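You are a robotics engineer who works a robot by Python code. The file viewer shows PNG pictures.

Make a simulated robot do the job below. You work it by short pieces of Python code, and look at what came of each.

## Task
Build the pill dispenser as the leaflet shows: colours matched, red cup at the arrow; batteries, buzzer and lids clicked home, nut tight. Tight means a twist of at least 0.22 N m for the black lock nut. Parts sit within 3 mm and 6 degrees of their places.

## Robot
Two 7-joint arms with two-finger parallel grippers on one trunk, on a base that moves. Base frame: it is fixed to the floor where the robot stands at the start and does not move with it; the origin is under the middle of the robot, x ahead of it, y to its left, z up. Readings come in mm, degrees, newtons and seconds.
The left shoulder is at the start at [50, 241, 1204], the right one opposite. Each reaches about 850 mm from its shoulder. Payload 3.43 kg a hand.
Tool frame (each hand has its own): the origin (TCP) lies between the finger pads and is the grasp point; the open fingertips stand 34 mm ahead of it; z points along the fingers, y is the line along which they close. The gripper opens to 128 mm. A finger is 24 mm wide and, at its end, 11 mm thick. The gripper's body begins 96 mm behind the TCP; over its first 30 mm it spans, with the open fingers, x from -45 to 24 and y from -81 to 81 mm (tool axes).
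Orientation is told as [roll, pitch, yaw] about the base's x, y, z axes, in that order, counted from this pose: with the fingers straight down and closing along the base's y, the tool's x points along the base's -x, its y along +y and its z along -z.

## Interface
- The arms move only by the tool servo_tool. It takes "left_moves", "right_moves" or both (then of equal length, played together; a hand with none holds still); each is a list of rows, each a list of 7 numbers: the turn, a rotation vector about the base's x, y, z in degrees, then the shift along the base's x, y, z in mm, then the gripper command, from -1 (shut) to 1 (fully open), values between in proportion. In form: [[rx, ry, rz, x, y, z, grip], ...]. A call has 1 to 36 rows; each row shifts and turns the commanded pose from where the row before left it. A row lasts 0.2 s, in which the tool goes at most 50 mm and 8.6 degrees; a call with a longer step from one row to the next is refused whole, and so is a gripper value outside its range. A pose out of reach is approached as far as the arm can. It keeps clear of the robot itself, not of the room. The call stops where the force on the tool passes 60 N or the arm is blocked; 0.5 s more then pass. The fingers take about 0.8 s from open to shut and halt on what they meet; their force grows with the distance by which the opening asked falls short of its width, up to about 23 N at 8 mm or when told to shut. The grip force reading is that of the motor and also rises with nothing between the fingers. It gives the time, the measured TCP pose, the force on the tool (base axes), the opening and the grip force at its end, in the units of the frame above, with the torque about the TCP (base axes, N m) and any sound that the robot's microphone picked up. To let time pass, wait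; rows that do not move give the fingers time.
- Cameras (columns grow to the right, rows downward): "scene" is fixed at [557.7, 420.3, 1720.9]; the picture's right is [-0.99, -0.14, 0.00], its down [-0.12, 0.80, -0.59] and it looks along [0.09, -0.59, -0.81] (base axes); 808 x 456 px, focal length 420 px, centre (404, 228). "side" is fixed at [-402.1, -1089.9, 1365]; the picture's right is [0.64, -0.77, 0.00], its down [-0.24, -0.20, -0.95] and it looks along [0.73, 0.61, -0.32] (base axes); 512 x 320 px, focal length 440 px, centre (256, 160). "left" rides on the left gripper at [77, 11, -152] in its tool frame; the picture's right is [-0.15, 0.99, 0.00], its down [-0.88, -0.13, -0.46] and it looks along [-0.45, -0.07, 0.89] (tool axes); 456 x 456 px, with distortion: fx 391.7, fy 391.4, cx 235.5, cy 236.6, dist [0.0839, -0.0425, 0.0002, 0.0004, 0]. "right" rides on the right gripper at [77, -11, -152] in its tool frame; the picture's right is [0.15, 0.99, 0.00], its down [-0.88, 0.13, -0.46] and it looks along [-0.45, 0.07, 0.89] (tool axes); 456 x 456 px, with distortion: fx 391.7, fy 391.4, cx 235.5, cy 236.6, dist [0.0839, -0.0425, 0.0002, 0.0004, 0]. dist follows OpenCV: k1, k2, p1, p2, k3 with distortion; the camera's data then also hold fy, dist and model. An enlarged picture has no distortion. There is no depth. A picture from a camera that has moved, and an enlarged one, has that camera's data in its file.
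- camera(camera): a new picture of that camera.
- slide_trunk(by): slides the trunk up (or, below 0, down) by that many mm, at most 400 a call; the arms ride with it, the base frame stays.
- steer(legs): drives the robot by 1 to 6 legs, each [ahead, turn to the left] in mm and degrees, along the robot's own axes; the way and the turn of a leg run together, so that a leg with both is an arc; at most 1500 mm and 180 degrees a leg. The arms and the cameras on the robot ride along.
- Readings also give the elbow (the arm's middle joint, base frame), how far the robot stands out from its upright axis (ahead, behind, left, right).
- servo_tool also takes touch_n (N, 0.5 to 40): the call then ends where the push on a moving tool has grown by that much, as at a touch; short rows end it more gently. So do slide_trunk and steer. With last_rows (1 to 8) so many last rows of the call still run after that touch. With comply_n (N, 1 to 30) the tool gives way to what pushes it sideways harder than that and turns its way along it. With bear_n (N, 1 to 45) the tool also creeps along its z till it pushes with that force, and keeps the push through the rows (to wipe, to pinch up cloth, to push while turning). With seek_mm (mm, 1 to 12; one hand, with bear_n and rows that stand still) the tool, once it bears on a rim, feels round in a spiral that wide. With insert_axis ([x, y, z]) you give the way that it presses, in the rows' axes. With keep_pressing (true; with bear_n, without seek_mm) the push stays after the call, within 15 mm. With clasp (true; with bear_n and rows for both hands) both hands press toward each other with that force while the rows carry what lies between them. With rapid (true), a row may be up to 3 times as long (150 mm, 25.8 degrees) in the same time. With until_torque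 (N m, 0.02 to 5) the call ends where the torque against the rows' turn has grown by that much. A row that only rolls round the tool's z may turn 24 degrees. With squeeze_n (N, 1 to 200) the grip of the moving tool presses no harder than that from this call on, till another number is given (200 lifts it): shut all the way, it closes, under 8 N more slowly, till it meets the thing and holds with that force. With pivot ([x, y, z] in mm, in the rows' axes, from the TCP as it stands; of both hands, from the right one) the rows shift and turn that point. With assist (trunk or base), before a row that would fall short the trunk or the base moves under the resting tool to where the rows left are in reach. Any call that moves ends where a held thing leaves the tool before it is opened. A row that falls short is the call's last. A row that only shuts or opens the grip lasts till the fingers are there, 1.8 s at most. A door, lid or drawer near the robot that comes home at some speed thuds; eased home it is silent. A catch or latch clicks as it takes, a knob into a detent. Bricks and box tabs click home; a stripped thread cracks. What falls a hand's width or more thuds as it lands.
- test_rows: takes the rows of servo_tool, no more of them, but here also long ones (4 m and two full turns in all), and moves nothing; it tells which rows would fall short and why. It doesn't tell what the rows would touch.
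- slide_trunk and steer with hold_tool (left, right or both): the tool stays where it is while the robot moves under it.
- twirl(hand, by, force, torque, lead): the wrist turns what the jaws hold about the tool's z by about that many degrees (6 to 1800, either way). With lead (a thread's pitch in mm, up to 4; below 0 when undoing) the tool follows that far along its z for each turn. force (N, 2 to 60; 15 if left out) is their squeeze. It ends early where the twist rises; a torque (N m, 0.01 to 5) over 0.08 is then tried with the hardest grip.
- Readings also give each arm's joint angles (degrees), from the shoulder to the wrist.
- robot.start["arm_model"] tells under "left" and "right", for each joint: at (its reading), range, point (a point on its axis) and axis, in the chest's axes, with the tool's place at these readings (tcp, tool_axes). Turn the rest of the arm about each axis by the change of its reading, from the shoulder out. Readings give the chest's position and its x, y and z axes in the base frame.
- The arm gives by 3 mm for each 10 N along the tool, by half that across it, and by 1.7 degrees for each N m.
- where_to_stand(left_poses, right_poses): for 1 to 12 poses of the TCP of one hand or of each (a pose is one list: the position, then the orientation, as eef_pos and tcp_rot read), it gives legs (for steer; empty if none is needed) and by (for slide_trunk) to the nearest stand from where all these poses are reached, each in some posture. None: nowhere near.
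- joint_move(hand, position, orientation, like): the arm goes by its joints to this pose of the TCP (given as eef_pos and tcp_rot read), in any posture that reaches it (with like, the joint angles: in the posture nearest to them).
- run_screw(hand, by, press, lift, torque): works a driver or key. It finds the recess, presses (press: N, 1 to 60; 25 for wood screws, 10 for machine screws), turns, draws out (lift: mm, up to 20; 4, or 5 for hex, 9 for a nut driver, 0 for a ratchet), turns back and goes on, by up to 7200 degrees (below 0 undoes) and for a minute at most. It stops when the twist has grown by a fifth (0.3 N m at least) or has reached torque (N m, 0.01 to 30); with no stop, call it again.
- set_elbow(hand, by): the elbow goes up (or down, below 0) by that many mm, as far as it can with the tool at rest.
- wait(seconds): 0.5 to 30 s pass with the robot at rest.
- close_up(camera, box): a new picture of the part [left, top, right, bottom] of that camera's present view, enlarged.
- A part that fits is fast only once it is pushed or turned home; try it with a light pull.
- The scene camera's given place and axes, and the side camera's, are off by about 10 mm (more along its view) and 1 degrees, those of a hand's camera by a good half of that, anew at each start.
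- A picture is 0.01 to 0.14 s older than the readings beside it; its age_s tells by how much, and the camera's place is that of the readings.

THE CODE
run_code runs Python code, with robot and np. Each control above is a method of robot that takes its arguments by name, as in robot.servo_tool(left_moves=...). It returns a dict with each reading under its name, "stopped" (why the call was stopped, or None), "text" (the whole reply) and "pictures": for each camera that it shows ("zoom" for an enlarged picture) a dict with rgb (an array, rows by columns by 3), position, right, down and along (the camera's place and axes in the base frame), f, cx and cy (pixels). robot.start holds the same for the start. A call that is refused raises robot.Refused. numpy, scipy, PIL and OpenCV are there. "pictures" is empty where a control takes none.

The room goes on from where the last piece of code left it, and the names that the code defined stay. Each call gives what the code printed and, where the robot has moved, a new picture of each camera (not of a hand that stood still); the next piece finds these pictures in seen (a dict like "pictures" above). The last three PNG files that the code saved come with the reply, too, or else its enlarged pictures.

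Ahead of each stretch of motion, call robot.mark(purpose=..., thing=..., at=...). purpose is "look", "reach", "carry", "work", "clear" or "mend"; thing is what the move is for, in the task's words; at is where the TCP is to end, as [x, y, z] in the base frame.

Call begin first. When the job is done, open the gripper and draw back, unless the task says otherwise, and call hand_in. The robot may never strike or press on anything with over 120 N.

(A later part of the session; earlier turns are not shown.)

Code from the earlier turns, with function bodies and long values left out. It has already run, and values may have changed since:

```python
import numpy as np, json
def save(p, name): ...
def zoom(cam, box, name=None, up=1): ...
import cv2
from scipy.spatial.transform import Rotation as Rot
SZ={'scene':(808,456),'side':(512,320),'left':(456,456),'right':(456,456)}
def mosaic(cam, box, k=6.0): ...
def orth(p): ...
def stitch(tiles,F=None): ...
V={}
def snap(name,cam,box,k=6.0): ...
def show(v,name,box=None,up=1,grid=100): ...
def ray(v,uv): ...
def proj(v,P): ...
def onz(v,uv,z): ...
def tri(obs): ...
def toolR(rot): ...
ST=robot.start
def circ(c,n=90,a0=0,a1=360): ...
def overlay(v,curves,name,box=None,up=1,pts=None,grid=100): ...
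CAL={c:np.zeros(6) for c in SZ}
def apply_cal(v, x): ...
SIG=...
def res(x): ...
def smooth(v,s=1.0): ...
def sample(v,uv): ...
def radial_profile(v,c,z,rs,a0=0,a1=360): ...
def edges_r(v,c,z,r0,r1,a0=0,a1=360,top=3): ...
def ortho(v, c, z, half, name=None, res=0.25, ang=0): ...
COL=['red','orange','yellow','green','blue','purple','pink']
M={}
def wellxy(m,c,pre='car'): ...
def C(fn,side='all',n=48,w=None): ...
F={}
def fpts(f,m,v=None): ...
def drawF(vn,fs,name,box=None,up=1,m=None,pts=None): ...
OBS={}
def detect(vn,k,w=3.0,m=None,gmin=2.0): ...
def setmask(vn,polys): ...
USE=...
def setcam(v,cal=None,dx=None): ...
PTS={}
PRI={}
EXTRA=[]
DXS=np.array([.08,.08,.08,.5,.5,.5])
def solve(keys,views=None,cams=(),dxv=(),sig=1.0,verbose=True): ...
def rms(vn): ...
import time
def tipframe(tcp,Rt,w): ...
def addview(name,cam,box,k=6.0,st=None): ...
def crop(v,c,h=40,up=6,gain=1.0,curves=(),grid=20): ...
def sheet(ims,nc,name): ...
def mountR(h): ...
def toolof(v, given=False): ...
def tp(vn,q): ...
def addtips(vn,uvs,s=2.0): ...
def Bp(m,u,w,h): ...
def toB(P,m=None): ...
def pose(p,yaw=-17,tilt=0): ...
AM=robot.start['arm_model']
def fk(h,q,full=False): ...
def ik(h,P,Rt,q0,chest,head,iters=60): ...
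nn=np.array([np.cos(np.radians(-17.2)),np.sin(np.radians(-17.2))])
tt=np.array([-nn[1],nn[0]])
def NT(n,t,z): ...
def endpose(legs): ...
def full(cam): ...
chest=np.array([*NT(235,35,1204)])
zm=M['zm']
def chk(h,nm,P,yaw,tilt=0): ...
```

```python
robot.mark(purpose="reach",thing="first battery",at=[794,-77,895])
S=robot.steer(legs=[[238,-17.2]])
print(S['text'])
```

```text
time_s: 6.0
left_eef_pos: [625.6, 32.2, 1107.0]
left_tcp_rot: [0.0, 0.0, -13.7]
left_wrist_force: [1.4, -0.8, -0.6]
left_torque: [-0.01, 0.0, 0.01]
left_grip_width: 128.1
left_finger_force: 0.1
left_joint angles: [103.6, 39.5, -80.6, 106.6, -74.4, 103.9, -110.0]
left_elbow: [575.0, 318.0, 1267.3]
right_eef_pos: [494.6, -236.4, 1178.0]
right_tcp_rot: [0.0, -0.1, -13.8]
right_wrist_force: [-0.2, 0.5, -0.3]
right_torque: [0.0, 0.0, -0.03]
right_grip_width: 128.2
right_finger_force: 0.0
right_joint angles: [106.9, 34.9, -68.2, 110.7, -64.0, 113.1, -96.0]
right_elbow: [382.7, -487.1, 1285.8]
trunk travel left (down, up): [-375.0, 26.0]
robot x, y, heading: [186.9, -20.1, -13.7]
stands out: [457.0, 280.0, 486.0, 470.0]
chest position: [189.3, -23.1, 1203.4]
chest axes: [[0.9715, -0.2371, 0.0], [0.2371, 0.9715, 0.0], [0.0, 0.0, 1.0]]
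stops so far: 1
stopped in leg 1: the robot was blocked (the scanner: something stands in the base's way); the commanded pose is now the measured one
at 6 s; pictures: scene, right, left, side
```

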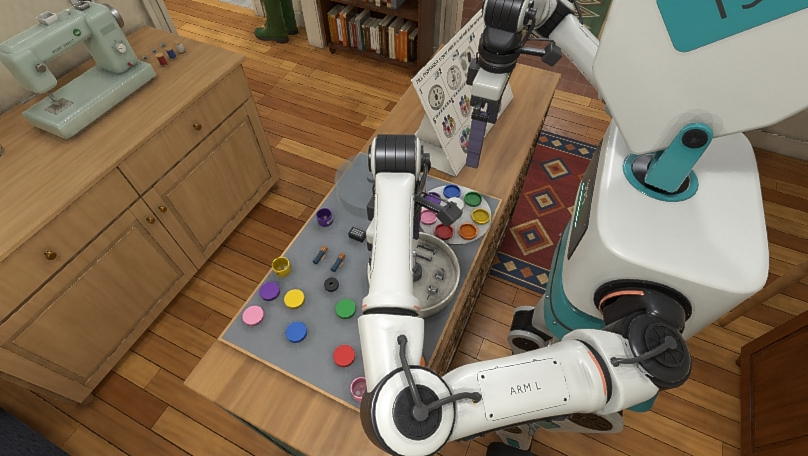

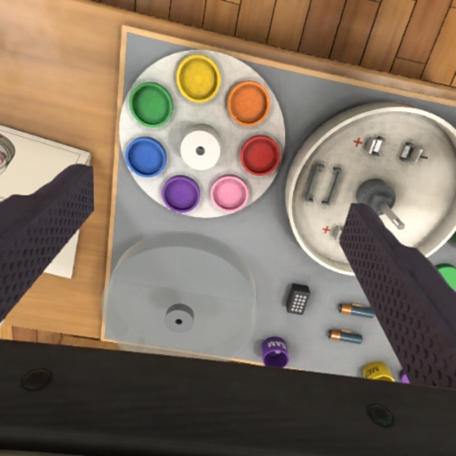

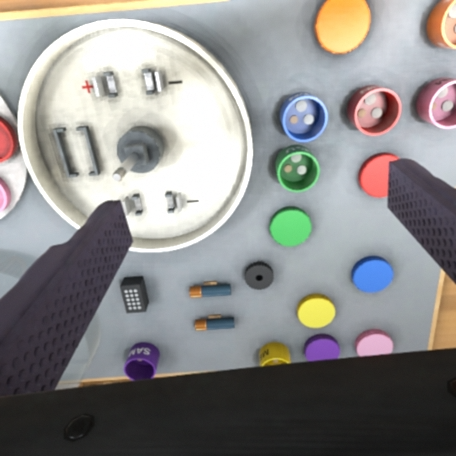

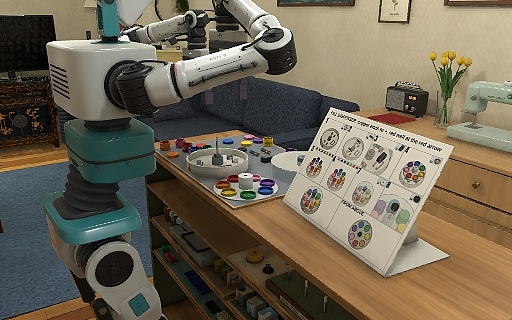

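```python
def fingermask(v,extra=6):
    # fingers and gripper body as they stand, drawn into the picture
    p,Rt=toolof(v); w=v['w']; mk=np.zeros(v['rgb'].shape[:2],np.uint8)
    for s in(-1,1):
        for (z0,t0,z1,t1) in((34.7,12,12,14),(14,21,-70,26)):
            Q=np.array([[x*(12.6+(34-z)*0.03),s*(w/2+y),z] for x in(-1,1) for z,t in((z0,t0),(z1,t1)) for y in(-0.6,t)])
            uv=proj(v,p+Q@Rt.T); cv2.fillConvexPoly(mk,cv2.convexHull(uv.astype(np.int32)),1)
    # gripper body's lower edge
    a=BODY[v['cam']]; uv=a*v['f']+[v['cx'],v['cy']]; d=uv[1]-uv[0]
    cv2.fillConvexPoly(mk,np.array([uv[0]-d,uv[1]+d,uv[1]+d+[0,3000],uv[0]-d+[0,3000]]).astype(np.int32),1)
    v['mask']=cv2.dilate(mk,np.ones((extra*2+1,extra*2+1),np.uint8))
nv=lambda n,uv:(np.array(uv,float)-[V[n]['cx'],V[n]['cy']])/V[n]['f']
BODY={'left':nv('l0b',[(330,1484),(2700,1236)]),'right':nv('r0b',[(0,1180),(2700,1475)])}
for n,c in(('l1','left'),('r1','right')):
    v=addview(n,c,[0,0,456,390],st=S); fingermask(v)
    p,Rt=toolof(v); print(n,p-v['tcp'],Rot.from_matrix(Rt@v['Rt'].T).as_rotvec(degrees=True))
for n in('l0','r0'):
    v=V[n];p,Rt=toolof(v,True); print(n,p-v['tcp'],Rot.from_matrix(Rt@v['Rt'].T).as_rotvec(degrees=True))
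drawF('l1',F,'a.png',None,0.6); drawF('r1',F,'b.png',None,0.6)
def cur(h): return np.array(S[h+'_eef_pos'],float),toolR(S[h+'_tcp_rot'])
def test(h,P,Rt,g=0):
    p,R=cur(h); rv=Rot.from_matrix(Rt@R.T).as_rotvec(degrees=True)
    return robot.test_rows(**{h+'_moves':[[*map(float,rv),*map(float,np.asarray(P)-p),g]]})['text']
sh=np.array([295,199.])
for d in (570,590,600,610): print(d,test('left',[*(sh+d*np.array([np.cos(-.3),np.sin(-.3)])),895],toolR([0,0,-17])))
```

```text
l1 [0.34 0.78 0.09] [-0.07 -0.04 -0.03]
r1 [0.32 0.94 2.64] [-0.01  0.07  0.05]
l0 [-0.27  0.06 -1.54] [0.01 0.03 0.02]
r0 [-0.17  1.06  0.87] [ 0.01 -0.03  0.02]
570 every row is in reach
590 every row is in reach
600 every row is in reach
610 left hand would fall short: row 1 (row 1: joint 7 at its end (1 is at the shoulder); short by 4.0 mm and 0.0 degrees; the last pose is in reach with the trunk moved by -50.0 mm; with assist the robot looks for a place from which the rows are in reach)
at 6 s; pictures: scene, side, a.png, b.png
```

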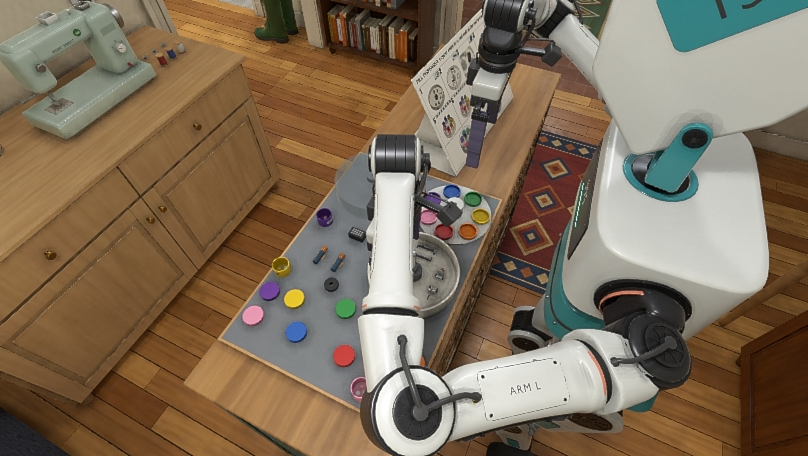

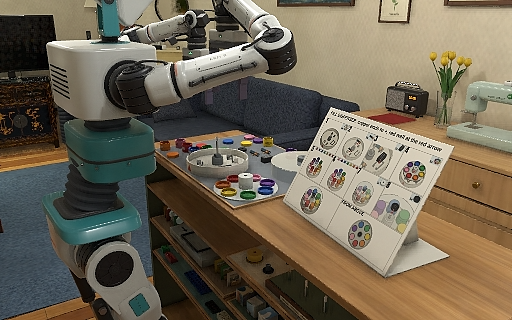

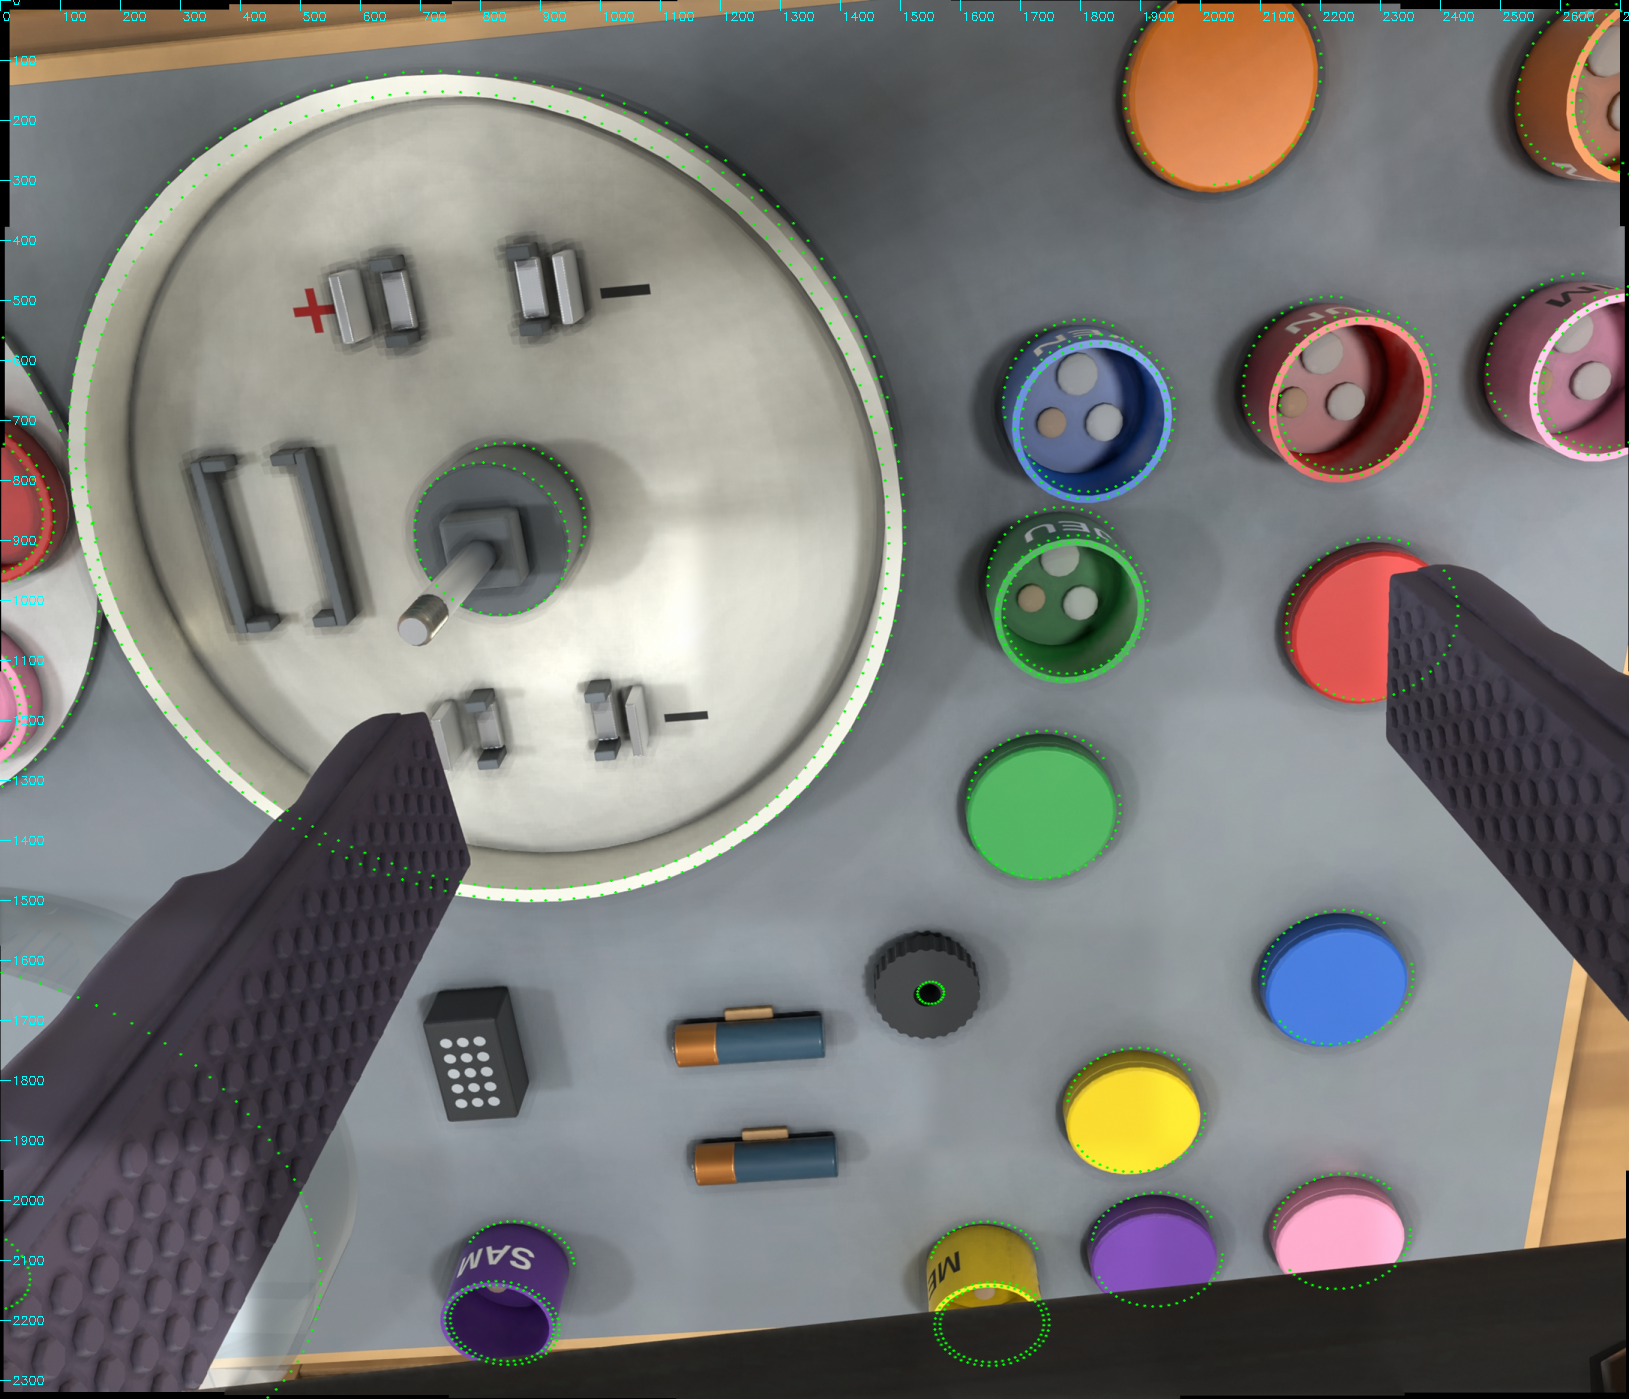

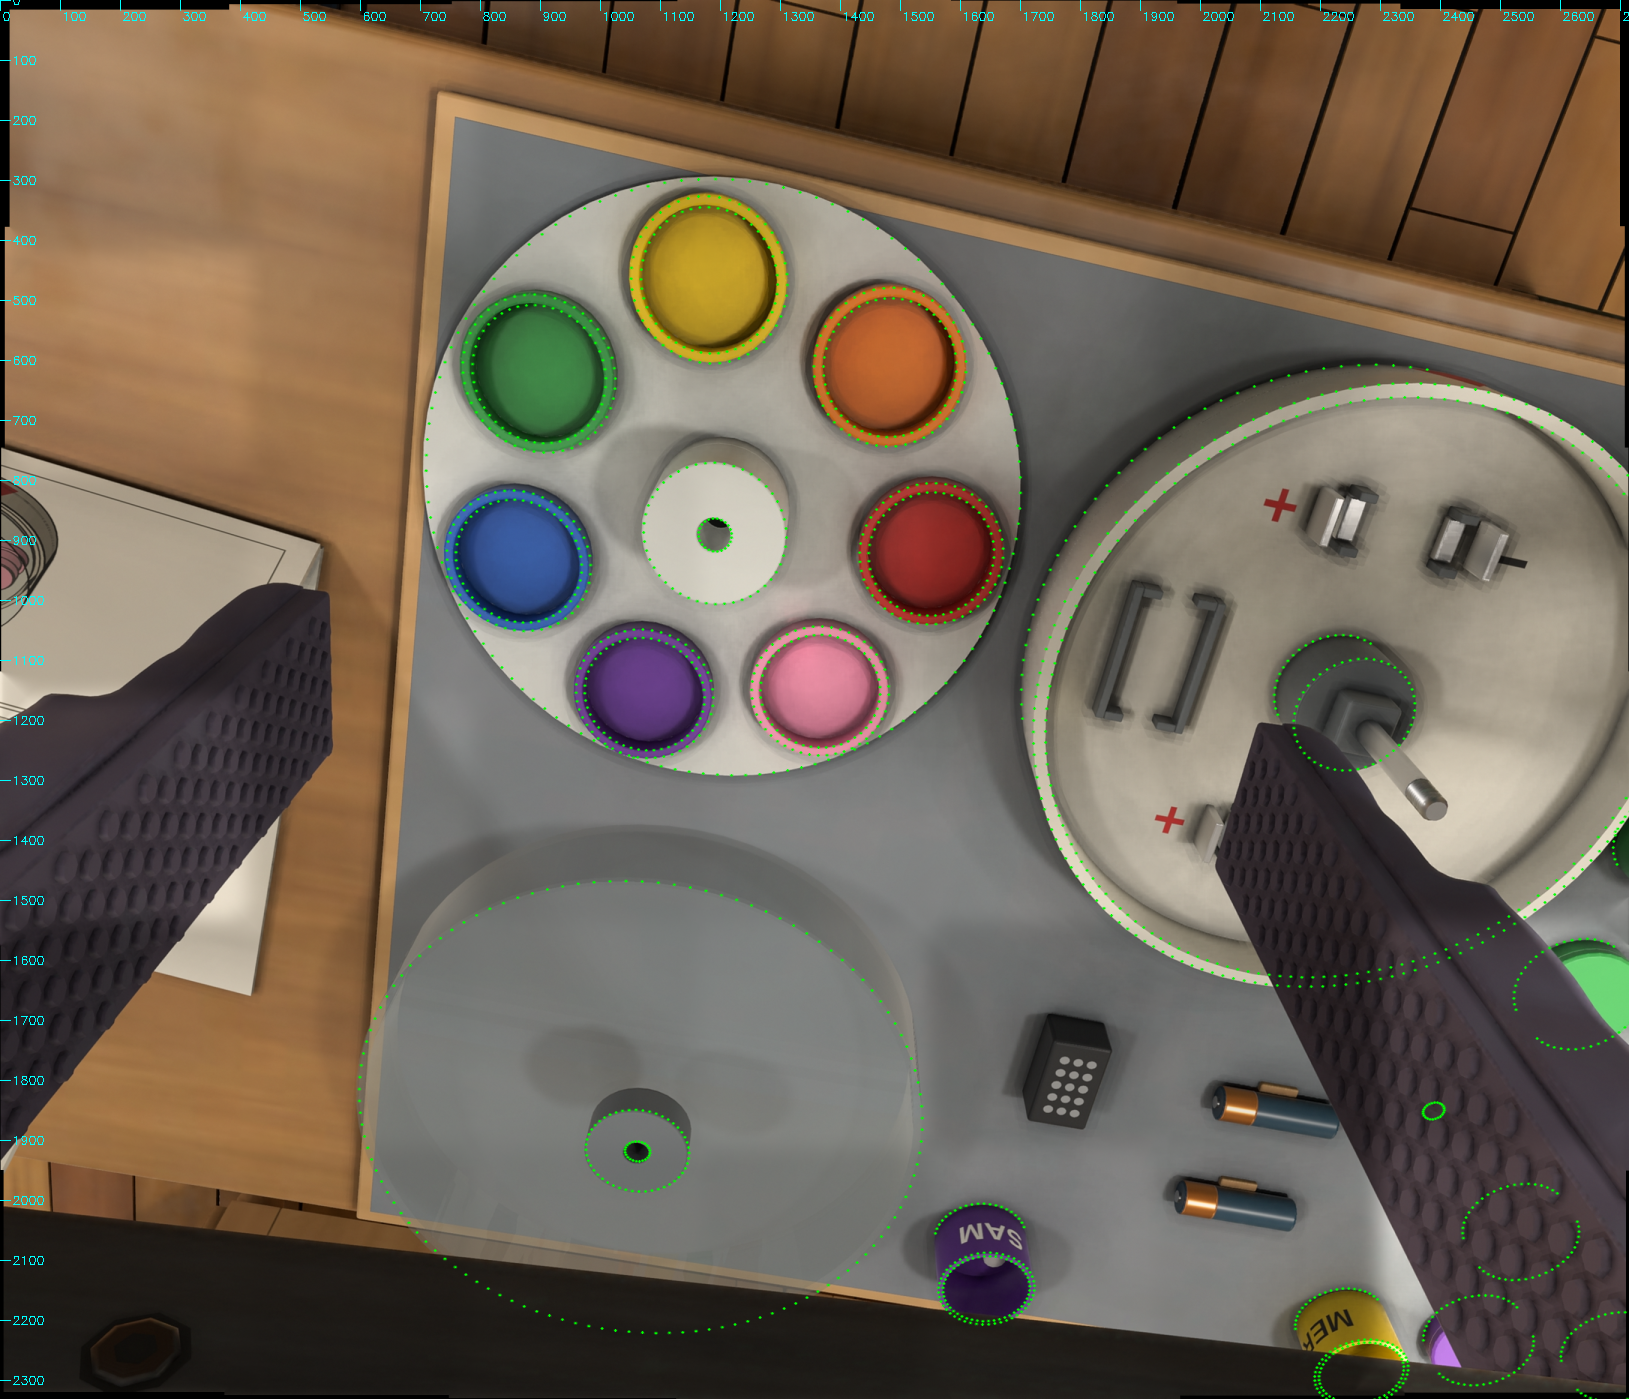

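```python
_fp=fpts
def fpts(f,m,v=None):
    return f['fn'](m,v) if f['kind']=='g' else _fp(f,m,v)
def Rz(a):
    a=np.radians(a); c,s=np.cos(a),np.sin(a); return np.array([[c,-s,0],[s,c,0],[0,0,1.]])
def G(fn,pol=0): return dict(kind='g',fn=fn,pol=pol)
EDG=[(a,sb,sc) for a in range(3) for sb in(-1,1) for sc in(-1,1)]
def gbox(posefn,boxfn,n=5,skip_bottom=False):
    t=np.linspace(-0.7,0.7,n)
    U=np.zeros((12,n,3)); TT=np.zeros((12,n,3)); N1=np.zeros((12,n,3)); N2=np.zeros((12,n,3))
    for i,(a,sb,sc) in enumerate(EDG):
        b,c=(a+1)%3,(a+2)%3; U[i,:,a]=t; U[i,:,b]=sb; U[i,:,c]=sc; TT[i,:,a]=1; N1[i,:,b]=sb; N2[i,:,c]=sc
    U,TT,N1,N2=[q.reshape(-1,3) for q in(U,TT,N1,N2)]
    def fn(m,v):
        p,R=posefn(m,v); c,h=boxfn(m); P=p+(np.array(c)+U*np.array(h))@R.T; d=(v['position']-P)@R
        ok=((d*N1).sum(1)*(d*N2).sum(1)<0)
        if skip_bottom: ok&=U[:,2]>-0.99
        return P,TT@R.T,ok
    return G(fn)
def gcirc(posefn,cfn,axis=2,side='all',n=48,pol=0):
    # circle about a local axis; cfn gives (offset along axis, radius); side: part whose wall faces the camera ('near') or not ('far')
    a=np.linspace(0,2*np.pi,n,endpoint=False); b,c=(axis+1)%3,(axis+2)%3
    N=np.zeros((n,3)); N[:,b]=np.cos(a); N[:,c]=np.sin(a); TT=np.zeros((n,3)); TT[:,b]=-np.sin(a); TT[:,c]=np.cos(a); A=np.eye(3)[axis]
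    def fn(m,v):
        p,R=posefn(m,v); o,r=cfn(m); P=p+(N*r+A*o)@R.T; d=(v['position']-P)@R; da=d[:,axis].copy(); d[:,axis]=0
        s=(d*N).sum(1)/np.linalg.norm(d,axis=1)
        if side=='sil': ok=np.where(da*np.sign(o)>0,s<-0.15,s>0.15)
        else: ok={'all':s>-2,'near':s>0.15,'far':s<-0.15}[side]
        return P,TT@R.T,ok
    return G(fn,pol)
def gcyl(posefn,cfn,axis=2,n=12):
    A=np.eye(3)[axis]
    def fn(m,v):
        p,R=posefn(m,v); o0,o1,r=cfn(m); d=(v['position']-p)@R; d[axis]=0; D=np.linalg.norm(d); e=d/D; q=np.cross(A,e); ca=min(r/D,0.999); sa=np.sqrt(1-ca*ca)
        t=np.linspace(o0,o1,n)[:,None]*A
        P=np.concatenate([t+r*(ca*e+s*sa*q) for s in(-1,1)])
        return p+P@R.T,np.tile(R@A,(2*n,1)),np.ones(2*n,bool)
    return G(fn)
def addbat(nm,pf):
    F[nm+'_s']=gcyl(pf,lambda m:(-22,22,m['rb']),0,16)
    F[nm+'_m']=gcirc(pf,lambda m:(-m['Lb'],m['rb']-0.2),0,'sil',32); F[nm+'_p']=gcirc(pf,lambda m:(m['Lp'],m['rb']-0.2),0,'sil',32)
    F[nm+'_c']=gcirc(pf,lambda m:(m['Lc'],m['rb']),0,'near',32)
    return [nm+s for s in('_s','_m','_p','_c')]
M.update(rb=7.,Lb=25.,Lp=25.,Lc=11.,hbat=7.,zl=20.,zw=12.,zh=10.,ucl=58.,up=9.,wp=17.,hp=23.,wpl=27.5,hpl2=27.6,wz=-64.,fu=22.2,fwz=14.,hfr=18.,sq=9.,hsq=47.5,tpl=1.3,upl=7.5)
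for i,(u,w) in enumerate([(178.7,46.5),(229.5,47.6)]):
    P=Bp(dict(M,b_a=-18.),u,w,0); M['bat%d_x'%i],M['bat%d_y'%i],M['bat%d_a'%i]=P[0],P[1],-107.2
    addbat('bat%d'%i,lambda m,v,i=i:(np.array([m['bat%d_x'%i],m['bat%d_y'%i],m['zm']+m['hbat']]),Rz(m['bat%d_a'%i])))
M.update(bz_x=763.7,bz_y=-164.,bz_a=-17.3)
F['bz']=gbox(lambda m,v:(np.array([m['bz_x'],m['bz_y'],m['zm']+m['zh']]),Rz(m['bz_a'])),lambda m:((0,0,0),(m['zl'],m['zw'],m['zh'])),8)
bpose=lambda m,v:(np.array([m['b_x'],m['b_y'],m['zm']]),Rz(m['b_a']))
CLIP={'n':[],'f':[]}; FRAME=[]
for cn,su in(('n',-1),('f',1)):
    for sw in(-1,1):
        for sp in(-1,1):
            k='post%s%d%d'%(cn,sw,sp); CLIP[cn].append(k)
            F[k]=gbox(bpose,lambda m,su=su,sw=sw,sp=sp:((su*m['ucl']+sp*m['up'],sw*m['wp'],(m['hp']+m['hf'])/2),(1.45,2.95,(m['hp']-m['hf'])/2)),3,True)
        k='plate%s%d'%(cn,sw); CLIP[cn].append(k)
        F[k]=gbox(bpose,lambda m,su=su,sw=sw:((su*m['ucl'],sw*m['wpl'],(m['hpl2']+m['hf'])/2),(m['upl'],m['tpl'],(m['hpl2']-m['hf'])/2)),4,True)
for sw in(-1,1):
    k='fr%d'%sw; FRAME.append(k); F[k]=gbox(bpose,lambda m,sw=sw:((0,m['wz']+sw*m['fwz'],(m['hfr']+m['hf'])/2),(m['fu']+1.5,1.45,(m['hfr']-m['hf'])/2)),8)
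    for su in(-1,1):
        k='fe%d%d'%(sw,su); FRAME.append(k); F[k]=gbox(bpose,lambda m,sw=sw,su=su:((su*m['fu'],m['wz']+sw*(m['fwz']-4.),(m['hfr']+m['hf'])/2),(1.45,3.5,(m['hfr']-m['hf'])/2)),3,True)
F['shaft']=gcyl(bpose,lambda m:(56,90,m['rsh']),2,12); F['shtop']=gcirc(bpose,lambda m:(m['hsh'],m['rst']),2,'all',24); M.update(rsh=4.,rst=3.)
nutpose=lambda m,v:(np.array([m['nut_x'],m['nut_y'],m['zm']]),np.eye(3))
F['nutt']=gcirc(nutpose,lambda m:(m['hn'],m['rn']),2,'far'); F['nutb']=gcirc(nutpose,lambda m:(0,m['rn']),2,'near'); M['rn']=16.7
def solve(keys,views=None,cams=(),dxv=(),sig=1.0,verbose=True,feats=None,usepts=True):
    obs=[(a,b) for (a,b) in OBS if (views is None or a in views) and (feats is None or b in feats)]; pts=[(a,b) for (a,b) in PTS if usepts and(views is None or a in views)]
    keys=list(keys); cams=list(cams); dxv=list(dxv); nk=len(keys); nc=len(cams)
    vs={a for a,b in obs+pts}|set(dxv)
    def unpack(x,allv=False):
        m=dict(M); m.update(zip(keys,x[:nk]))
        for i,c in enumerate(cams): CAL[c]=x[nk+6*i:nk+6*i+6].copy()
        for i,n in enumerate(dxv): V[n]['dx']=x[nk+6*nc+6*i:][:6].copy()
        for n,v in V.items():
            if (allv or n in vs) and (v['cam'] in cams or n in dxv): setcam(v)
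        return m
    x0=np.concatenate([[M[k] for k in keys]]+[CAL[c] for c in cams]+[V[n]['dx'] for n in dxv])
    def rob(r): return r/np.sqrt(np.sqrt(1+(r/0.7)**2)*(1+(r/2.5)**2))
    class Rec(dict):
        def __getitem__(s,k): s.used.add(k); return dict.__getitem__(s,k)
    dep=[]
    for vn,k in obs:
        m=Rec(M); m.used=set(); fpts(F[k],m,V[vn]); d={i for i,q in enumerate(keys) if q in m.used}
        if V[vn]['cam'] in cams: d|=set(range(nk+6*cams.index(V[vn]['cam']),nk+6*cams.index(V[vn]['cam'])+6))
        if vn in dxv: d|=set(range(nk+6*nc+6*dxv.index(vn),nk+6*nc+6*dxv.index(vn)+6))
        dep.append(d)
    def fun(x,base=None,j=None):
        m=unpack(x); r=[]
        for i,(vn,k) in enumerate(obs):
            if base is not None and j not in dep[i]: r.append(base[i]); continue
            o=OBS[(vn,k)]; sc=V[vn].get('sc',1.0)
            e=((proj(V[vn],fpts(F[k],m,V[vn])[0][o[:,0].astype(int)])-o[:,1:3])*o[:,3:5]).sum(1)/sc
            r.append(rob(e)*o[:,5]/sig/np.sqrt(max(1,len(o)/12)))
        for q in pts:
            fn,uv,s=PTS[q]; r.append((proj(V[q[0]],fn(m))-uv)/s)
        for c in cams: r.append(CAL[c]/SIG[c])
        for n in dxv: r.append(V[n]['dx']/V[n].get('dxs',DXS))
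        r.append([(m[k]-PRI[k][0])/PRI[k][1] for k in keys if k in PRI]); r.append((x[:nk]-x0[:nk])/30)
        for e in EXTRA: r.append(np.atleast_1d(e(m)))
        return r
    x=x0.copy(); cc=np.concatenate; I=np.eye(len(x))
    for it in range(12):
        b=fun(x); r=cc(b); J=np.stack([(cc(fun(x+I[i]*1e-3,b,i))-r)/1e-3 for i in range(len(x))],1)
        d=np.linalg.solve(J.T@J+1e-9*I,-J.T@r); a=1
        while a>0.01 and (cc(fun(x+a*d))**2).sum()>(r**2).sum(): a/=2
        x=x+a*d
        if abs(a*d).max()<0.01: break
    c=(cc(fun(x))**2).sum(); M.update(unpack(x,True)); sd=np.sqrt(np.diag(np.linalg.inv(J.T@J+1e-9*I)))
    if verbose: print('cost',round(c,1),'n',len(r),'it',it)
    out=dict(zip(keys,sd))
    for i,n in enumerate(dxv): out[n]=sd[nk+6*nc+6*i:][:6]
    for i,n in enumerate(cams): out[n]=sd[nk+6*i:][:6]
    return out
def rms(vn):
    o={}
    for (a,k),q in OBS.items():
        if a==vn:
            e=((proj(V[a],fpts(F[k],M,V[a])[0][q[:,0].astype(int)])-q[:,1:3])*q[:,3:5]).sum(1); o[k]=(round(float(np.median(e)),2),round(float(np.median(abs(e))),2),len(e))
    return o
DXS=np.array([.08,.08,.08,.8,.8,.8])
BATS=[k for k in F if k.startswith('bat')]; INNER=CLIP['n']+CLIP['f']+FRAME
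USE['l1']=['bo','bi','bhb','bht','nuth','shaft','shtop']+[a+c for a in('cupo_','cupi_','lidt_','lidb_') for c in COL]
USE['r1']=['bo','bi','bhb','hub','hole','plate','knobh','knob','shaft','shtop']+[a+c for a in('wo_','wi_') for c in COL]+[a+c for a in('cupo_','cupi_') for c in('purple','yellow')]
for vn in USE: USE[vn]=[k for k in USE[vn] if not k.startswith('cupb')]
for q in list(OBS):
    if q[1].startswith('cupb') and q[0]!='si0': del OBS[q]
for vn in('l1','r1'):
    for w in(9,5,3):
        V[vn]['sc']=w/3
        for k in USE[vn]: detect(vn,k,w)
        solve([],views=[vn],dxv=[vn])
    print(vn,V[vn]['dx'])
NEW=BATS+INNER+['bz','nutt','nutb','shaft','shtop']
drawF('l1',NEW,'a.png',(250,350,1150,1350),1.5); drawF('l1',NEW,'b.png',(650,1500,1700,2050),1.5); drawF('sc0',NEW,'c.png',(650,490,1500,980),2)
```

```text
cost 75.0 n 1108 it 6
cost 58.1 n 1141 it 3
cost 89.2 n 1137 it 0
l1 [-0.12 -0.19  0.15 -0.42  0.22 -1.05]
cost 34.9 n 1266 it 3
cost 40.3 n 1260 it 2
cost 63.5 n 1257 it 1
r1 [ 0.15  0.    0.02  0.37 -1.54  1.82]
at 6 s; pictures: a.png, b.png, c.png
```

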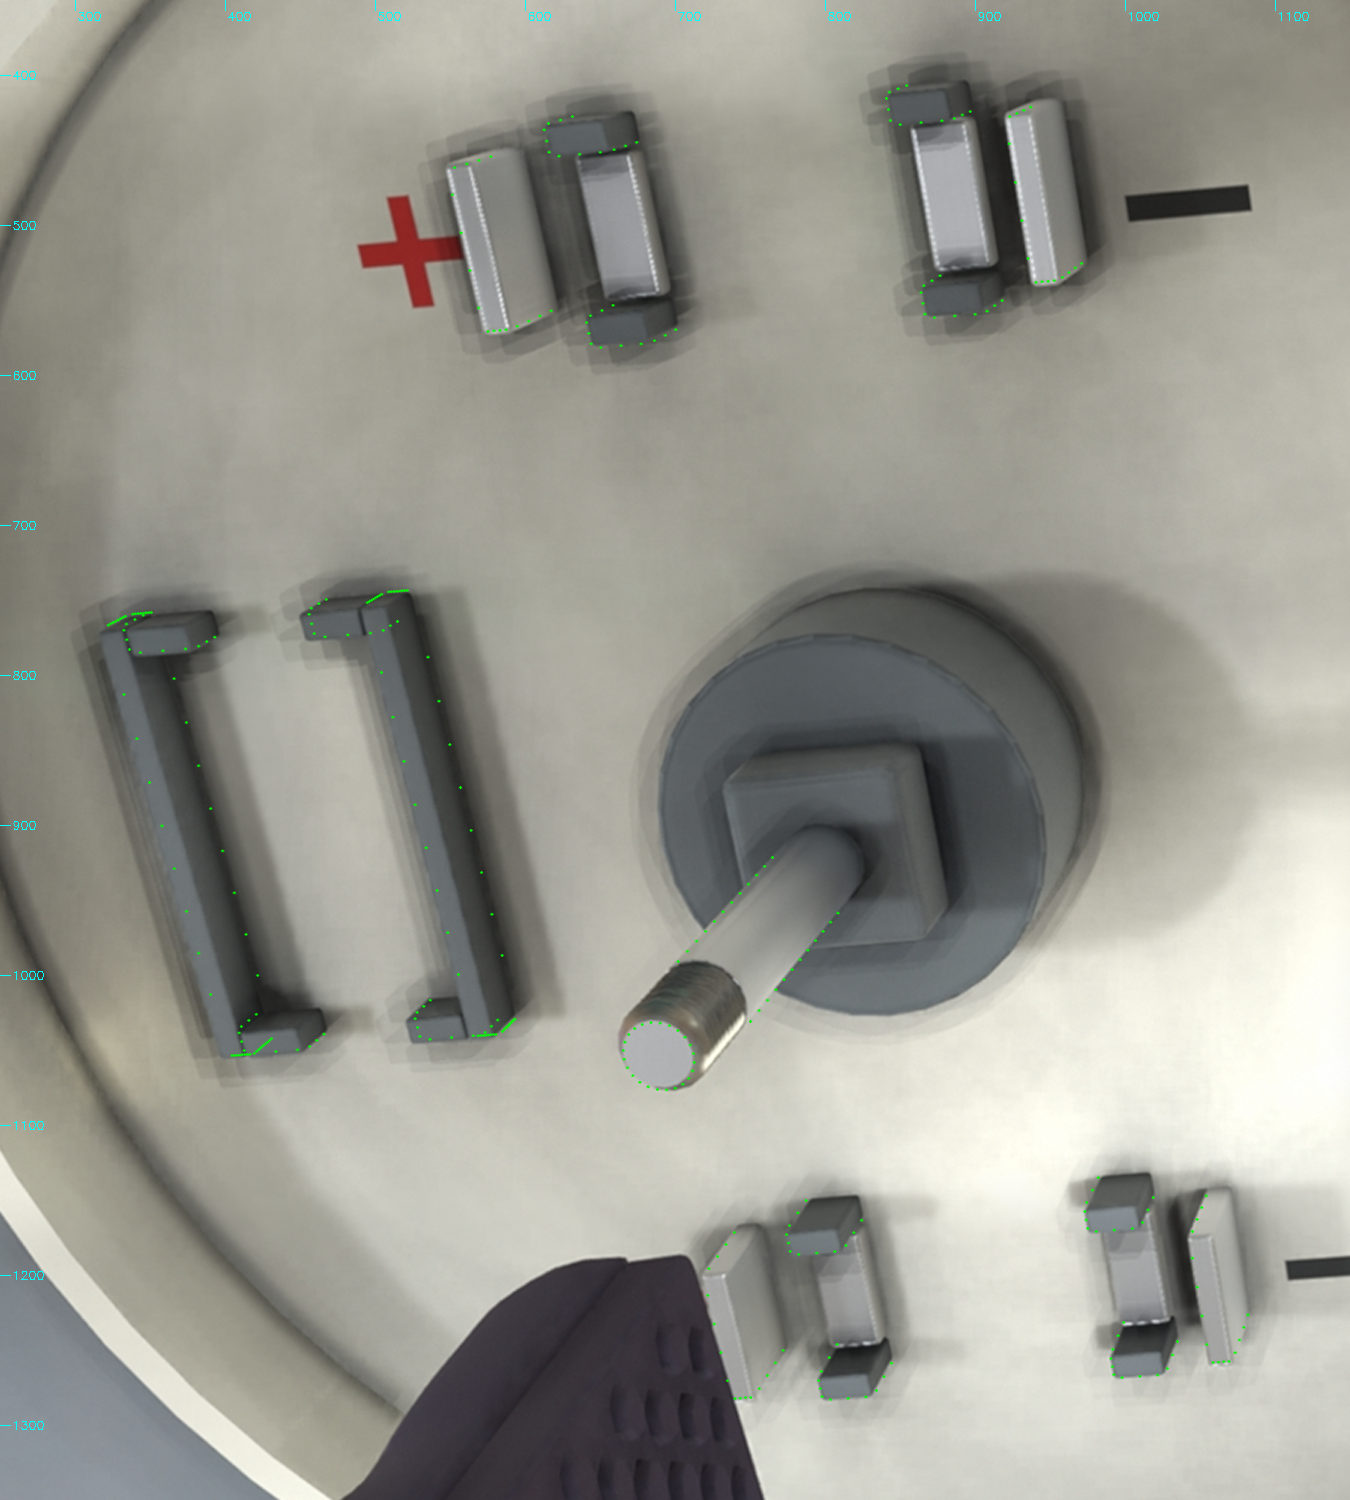

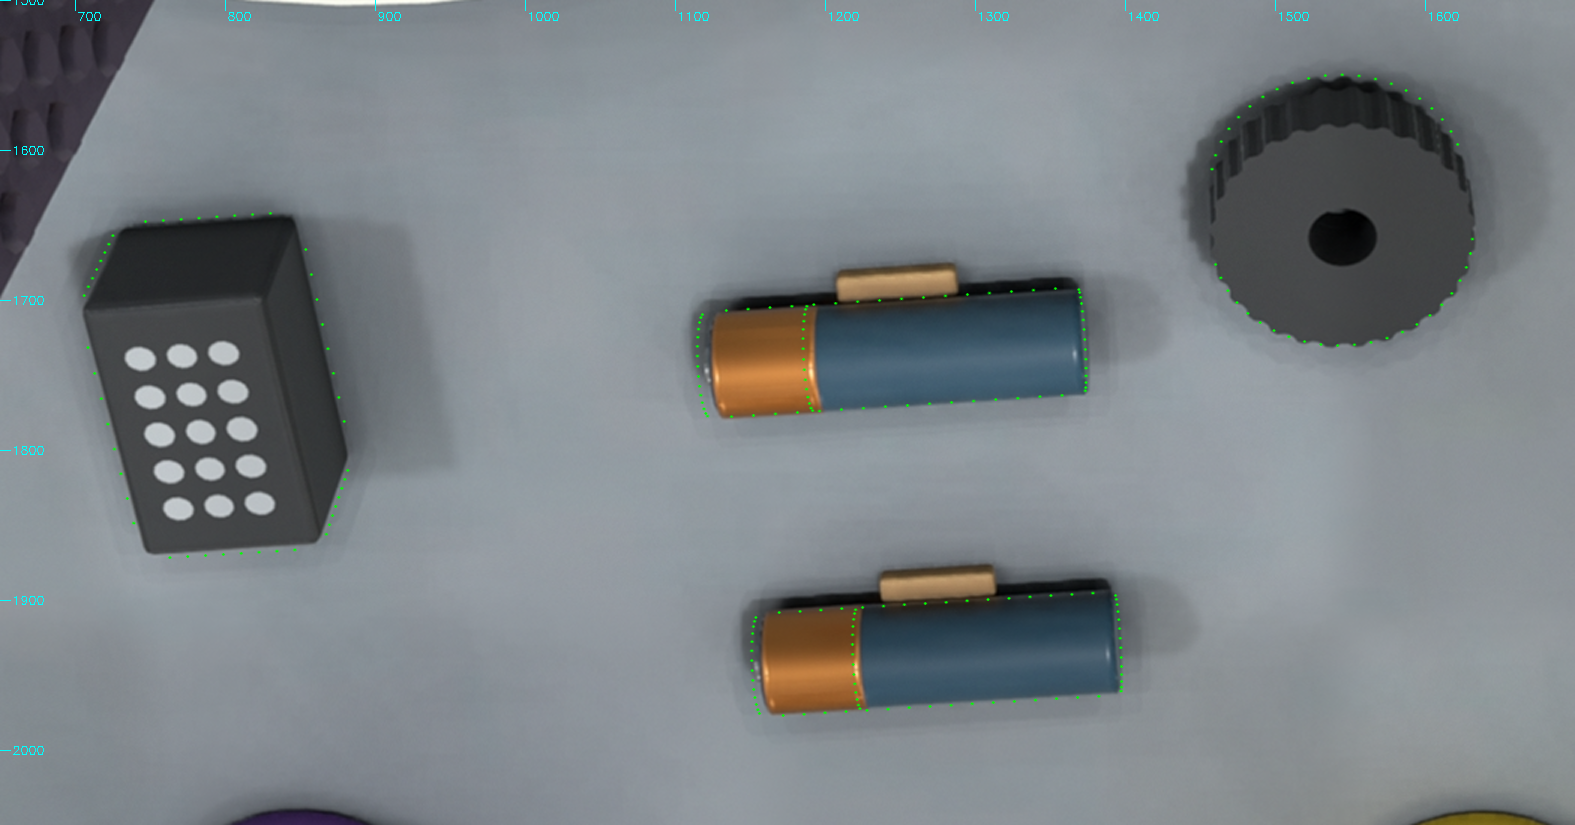

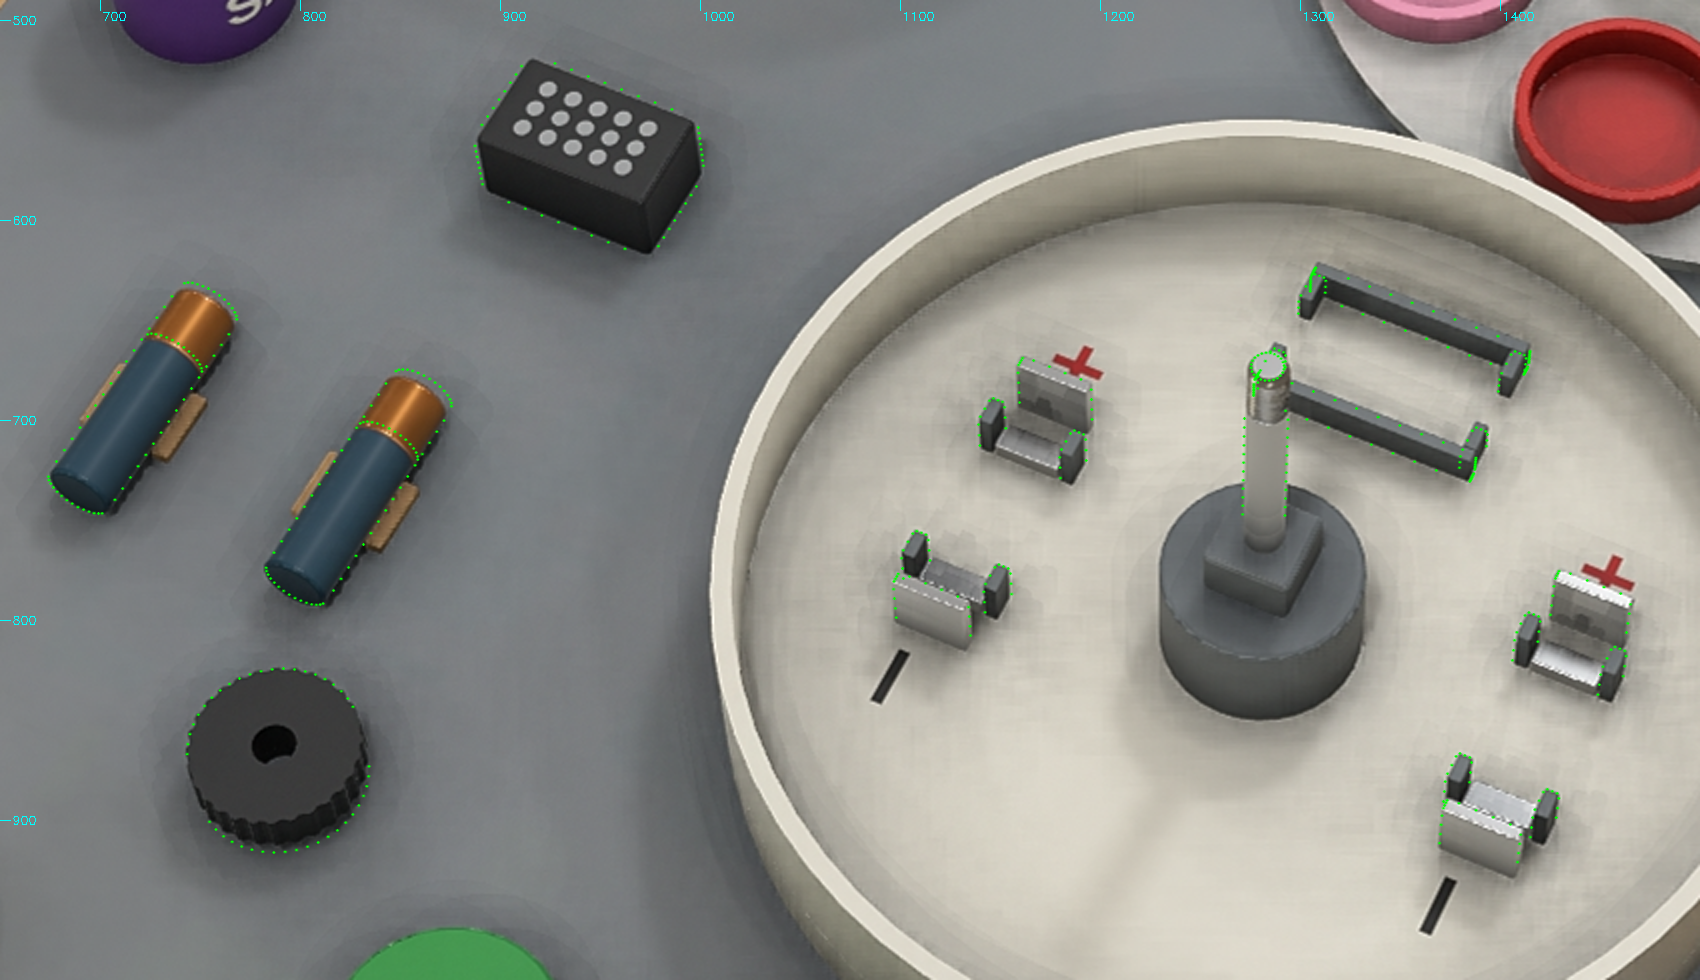

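```python
M.update(Lp=23.2,Lb=24.8,Lc=10.,wz=-65.,zl=19.8,zw=11.8,zh=9.9)
for i in(0,1): M['bat%d_x'%i]+=0.0
bt=[k for k in BATS if not k.endswith('_c')]
USE['sc0']=[k for k in USE['sc0'] if not k.startswith('lidb')]+bt+['bz','nutt','shaft']+[k for k in CLIP['n']+CLIP['f'] if 'post' in k]+['fr-1','fr1']
USE['l1']+=bt+['bz','nutt']+CLIP['n']+CLIP['f']+['fr-1','fr1']
USE['r1']+=[k for k in bt]+['bz']+CLIP['n']+['fr-1','fr1']
USE['r0']+=CLIP['n']+[k for k in CLIP['f'] if 'post' in k]+['fr-1','fr1','shaft','shtop']
USE['si0']+=bt+['nutt','shaft']
for q in list(OBS):
    if q[0]=='sc0' and q[1].startswith('lidb'): del OBS[q]
V['l1']['sc']=1.3; V['r1']['sc']=1.1; V['l0']['sc']=1.1
keys=[k for k in M if k not in('Rcov','hcov','Lb','Lc','hbat','sq','hsq','tpl','upl','fu')]
t0=time.time()
for w in(4,2.5):
    for vn in USE:
        for k in USE[vn]: detect(vn,k,w)
    sd=solve(keys,cams=list(SZ),dxv=['l0','r0','l1','r1'])
    V['l0b']['dx']=V['l0']['dx'];V['r0b']['dx']=V['r0']['dx']; setcam(V['l0b']); setcam(V['r0b'])
print(time.time()-t0)
print({k:round(float(M[k]),2) for k in M}); print(CAL)
for n in('l0','r0','l1','r1'):
    v=V[n]; print(n,'true-given',toolof(v)[0]-toolof(v,True)[0],'true-reading',toolof(v)[0]-v['tcp'],v['dx'][:3])
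print(sd['left'],sd['right'],sd['zm'])
```

```text
cost 431.8 n 9801 it 10
cost 363.9 n 9734 it 4
17.62197780609131
{'cup_red_x': 660.44, 'cup_red_y': 146.29, 'lid_red_x': 730.53, 'lid_red_y': 142.75, 'cup_orange_x': 618.03, 'cup_orange_y': 226.93, 'lid_orange_x': 582.71, 'lid_orange_y': 139.52, 'cup_yellow_x': 923.46, 'cup_yellow_y': -42.96, 'lid_yellow_x': 872.84, 'lid_yellow_y': 29.25, 'cup_green_x': 686.48, 'cup_green_y': 64.15, 'cup_blue_x': 641.3, 'cup_blue_y': 84.77, 'lid_blue_x': 845.7, 'lid_blue_y': 105.5, 'cup_purple_x': 859.37, 'cup_purple_y': -203.17, 'lid_purple_x': 935.93, 'lid_purple_y': 17.87, 'cup_pink_x': 679.61, 'cup_pink_y': 207.82, 'lid_pink_x': 952.19, 'lid_pink_y': 81.82, 'lid_green_x': 751.08, 'lid_green_y': 37.13, 'zm': 856.18, 'hcup': 30.25, 'rco': 20.11, 'rci': 18.22, 'hlid': 10.26, 'rl': 22.48, 'car_x': 528.14, 'car_y': -272.13, 'car_a': 72.69, 'Rw': 70.52, 'rwo': 23.88, 'rwi': 20.88, 'hw': 13.18, 'hhub': 42.31, 'rhub': 22.09, 'rhole': 5.17, 'Rcar': 98.68, 'hpl': 4.14, 'b_x': 610.3, 'b_y': -69.01, 'b_a': -17.28, 'Rbo': 106.66, 'Rbi': 102.6, 'hb': 36.31, 'hf': 12.32, 'rbh': 20.05, 'hbh': 35.9, 'hsh': 108.73, 'rsh': 4.03, 'cov_x': 750.77, 'cov_y': -330.14, 'hk': 59.0, 'rk': 19.18, 'rkh': 4.74, 'Rcov': 106.0, 'hcov': 44.0, 'nut_x': 797.07, 'nut_y': -17.3, 'hn': 12.93, 'rnh': 4.32, 'fw': 11.88, 'fy': 1.02, 'fz': 33.98, 'fwo': 11.11, 'fyo': 11.86, 'fzo': 32.88, 'rb': 7.02, 'Lb': 24.8, 'Lp': 23.82, 'Lc': 10.0, 'hbat': 7.0, 'zl': 19.58, 'zw': 11.63, 'zh': 9.91, 'ucl': 58.4, 'up': 8.92, 'wp': 17.11, 'hp': 23.41, 'wpl': 27.58, 'hpl2': 28.69, 'wz': -64.44, 'fu': 22.2, 'fwz': 14.15, 'hfr': 19.99, 'sq': 9.0, 'hsq': 47.5, 'tpl': 1.3, 'upl': 7.5, 'bat0_x': 795.96, 'bat0_y': -79.87, 'bat0_a': -107.18, 'bat1_x': 844.11, 'bat1_y': -94.86, 'bat1_a': -107.2, 'bz_x':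 765.25, 'bz_y': -164.8, 'bz_a': -17.34, 'rst': 3.0, 'rn': 16.85}
{'scene': array([  0.32,  -0.03,  -0.42,  -3.45,  -5.65, -15.57]), 'side': array([  0.38,   0.05,   0.31,   4.86,  -7.17, -16.01]), 'left': array([-0.14,  0.47, -0.02, -6.64,  1.97,  4.75]), 'right': array([-0.03,  0.15,  0.11,  6.72,  0.66, -2.41])}
l0 true-given [0.38 1.46 1.51] true-reading [ 0.12  1.53 -0.03] [ 0.07 -0.02  0.08]
r0 true-given [-0.03 -0.09 -0.57] true-reading [-0.2   0.97  0.3 ] [-0.08  0.01 -0.04]
l1 true-given [1.02 0.86 0.86] true-reading [1.36 1.64 0.95] [-0.02 -0.07  0.08]
r1 true-given [ 0.26 -0.35 -1.63] true-reading [0.58 0.59 1.01] [ 0.05  0.02 -0.01]
[0.06 0.07 0.05 0.26 0.29 0.6 ] [0.06 0.06 0.05 0.26 0.29 0.58] 0.7866586729011279
at 6 s; pictures: none, as the robot has not moved
```

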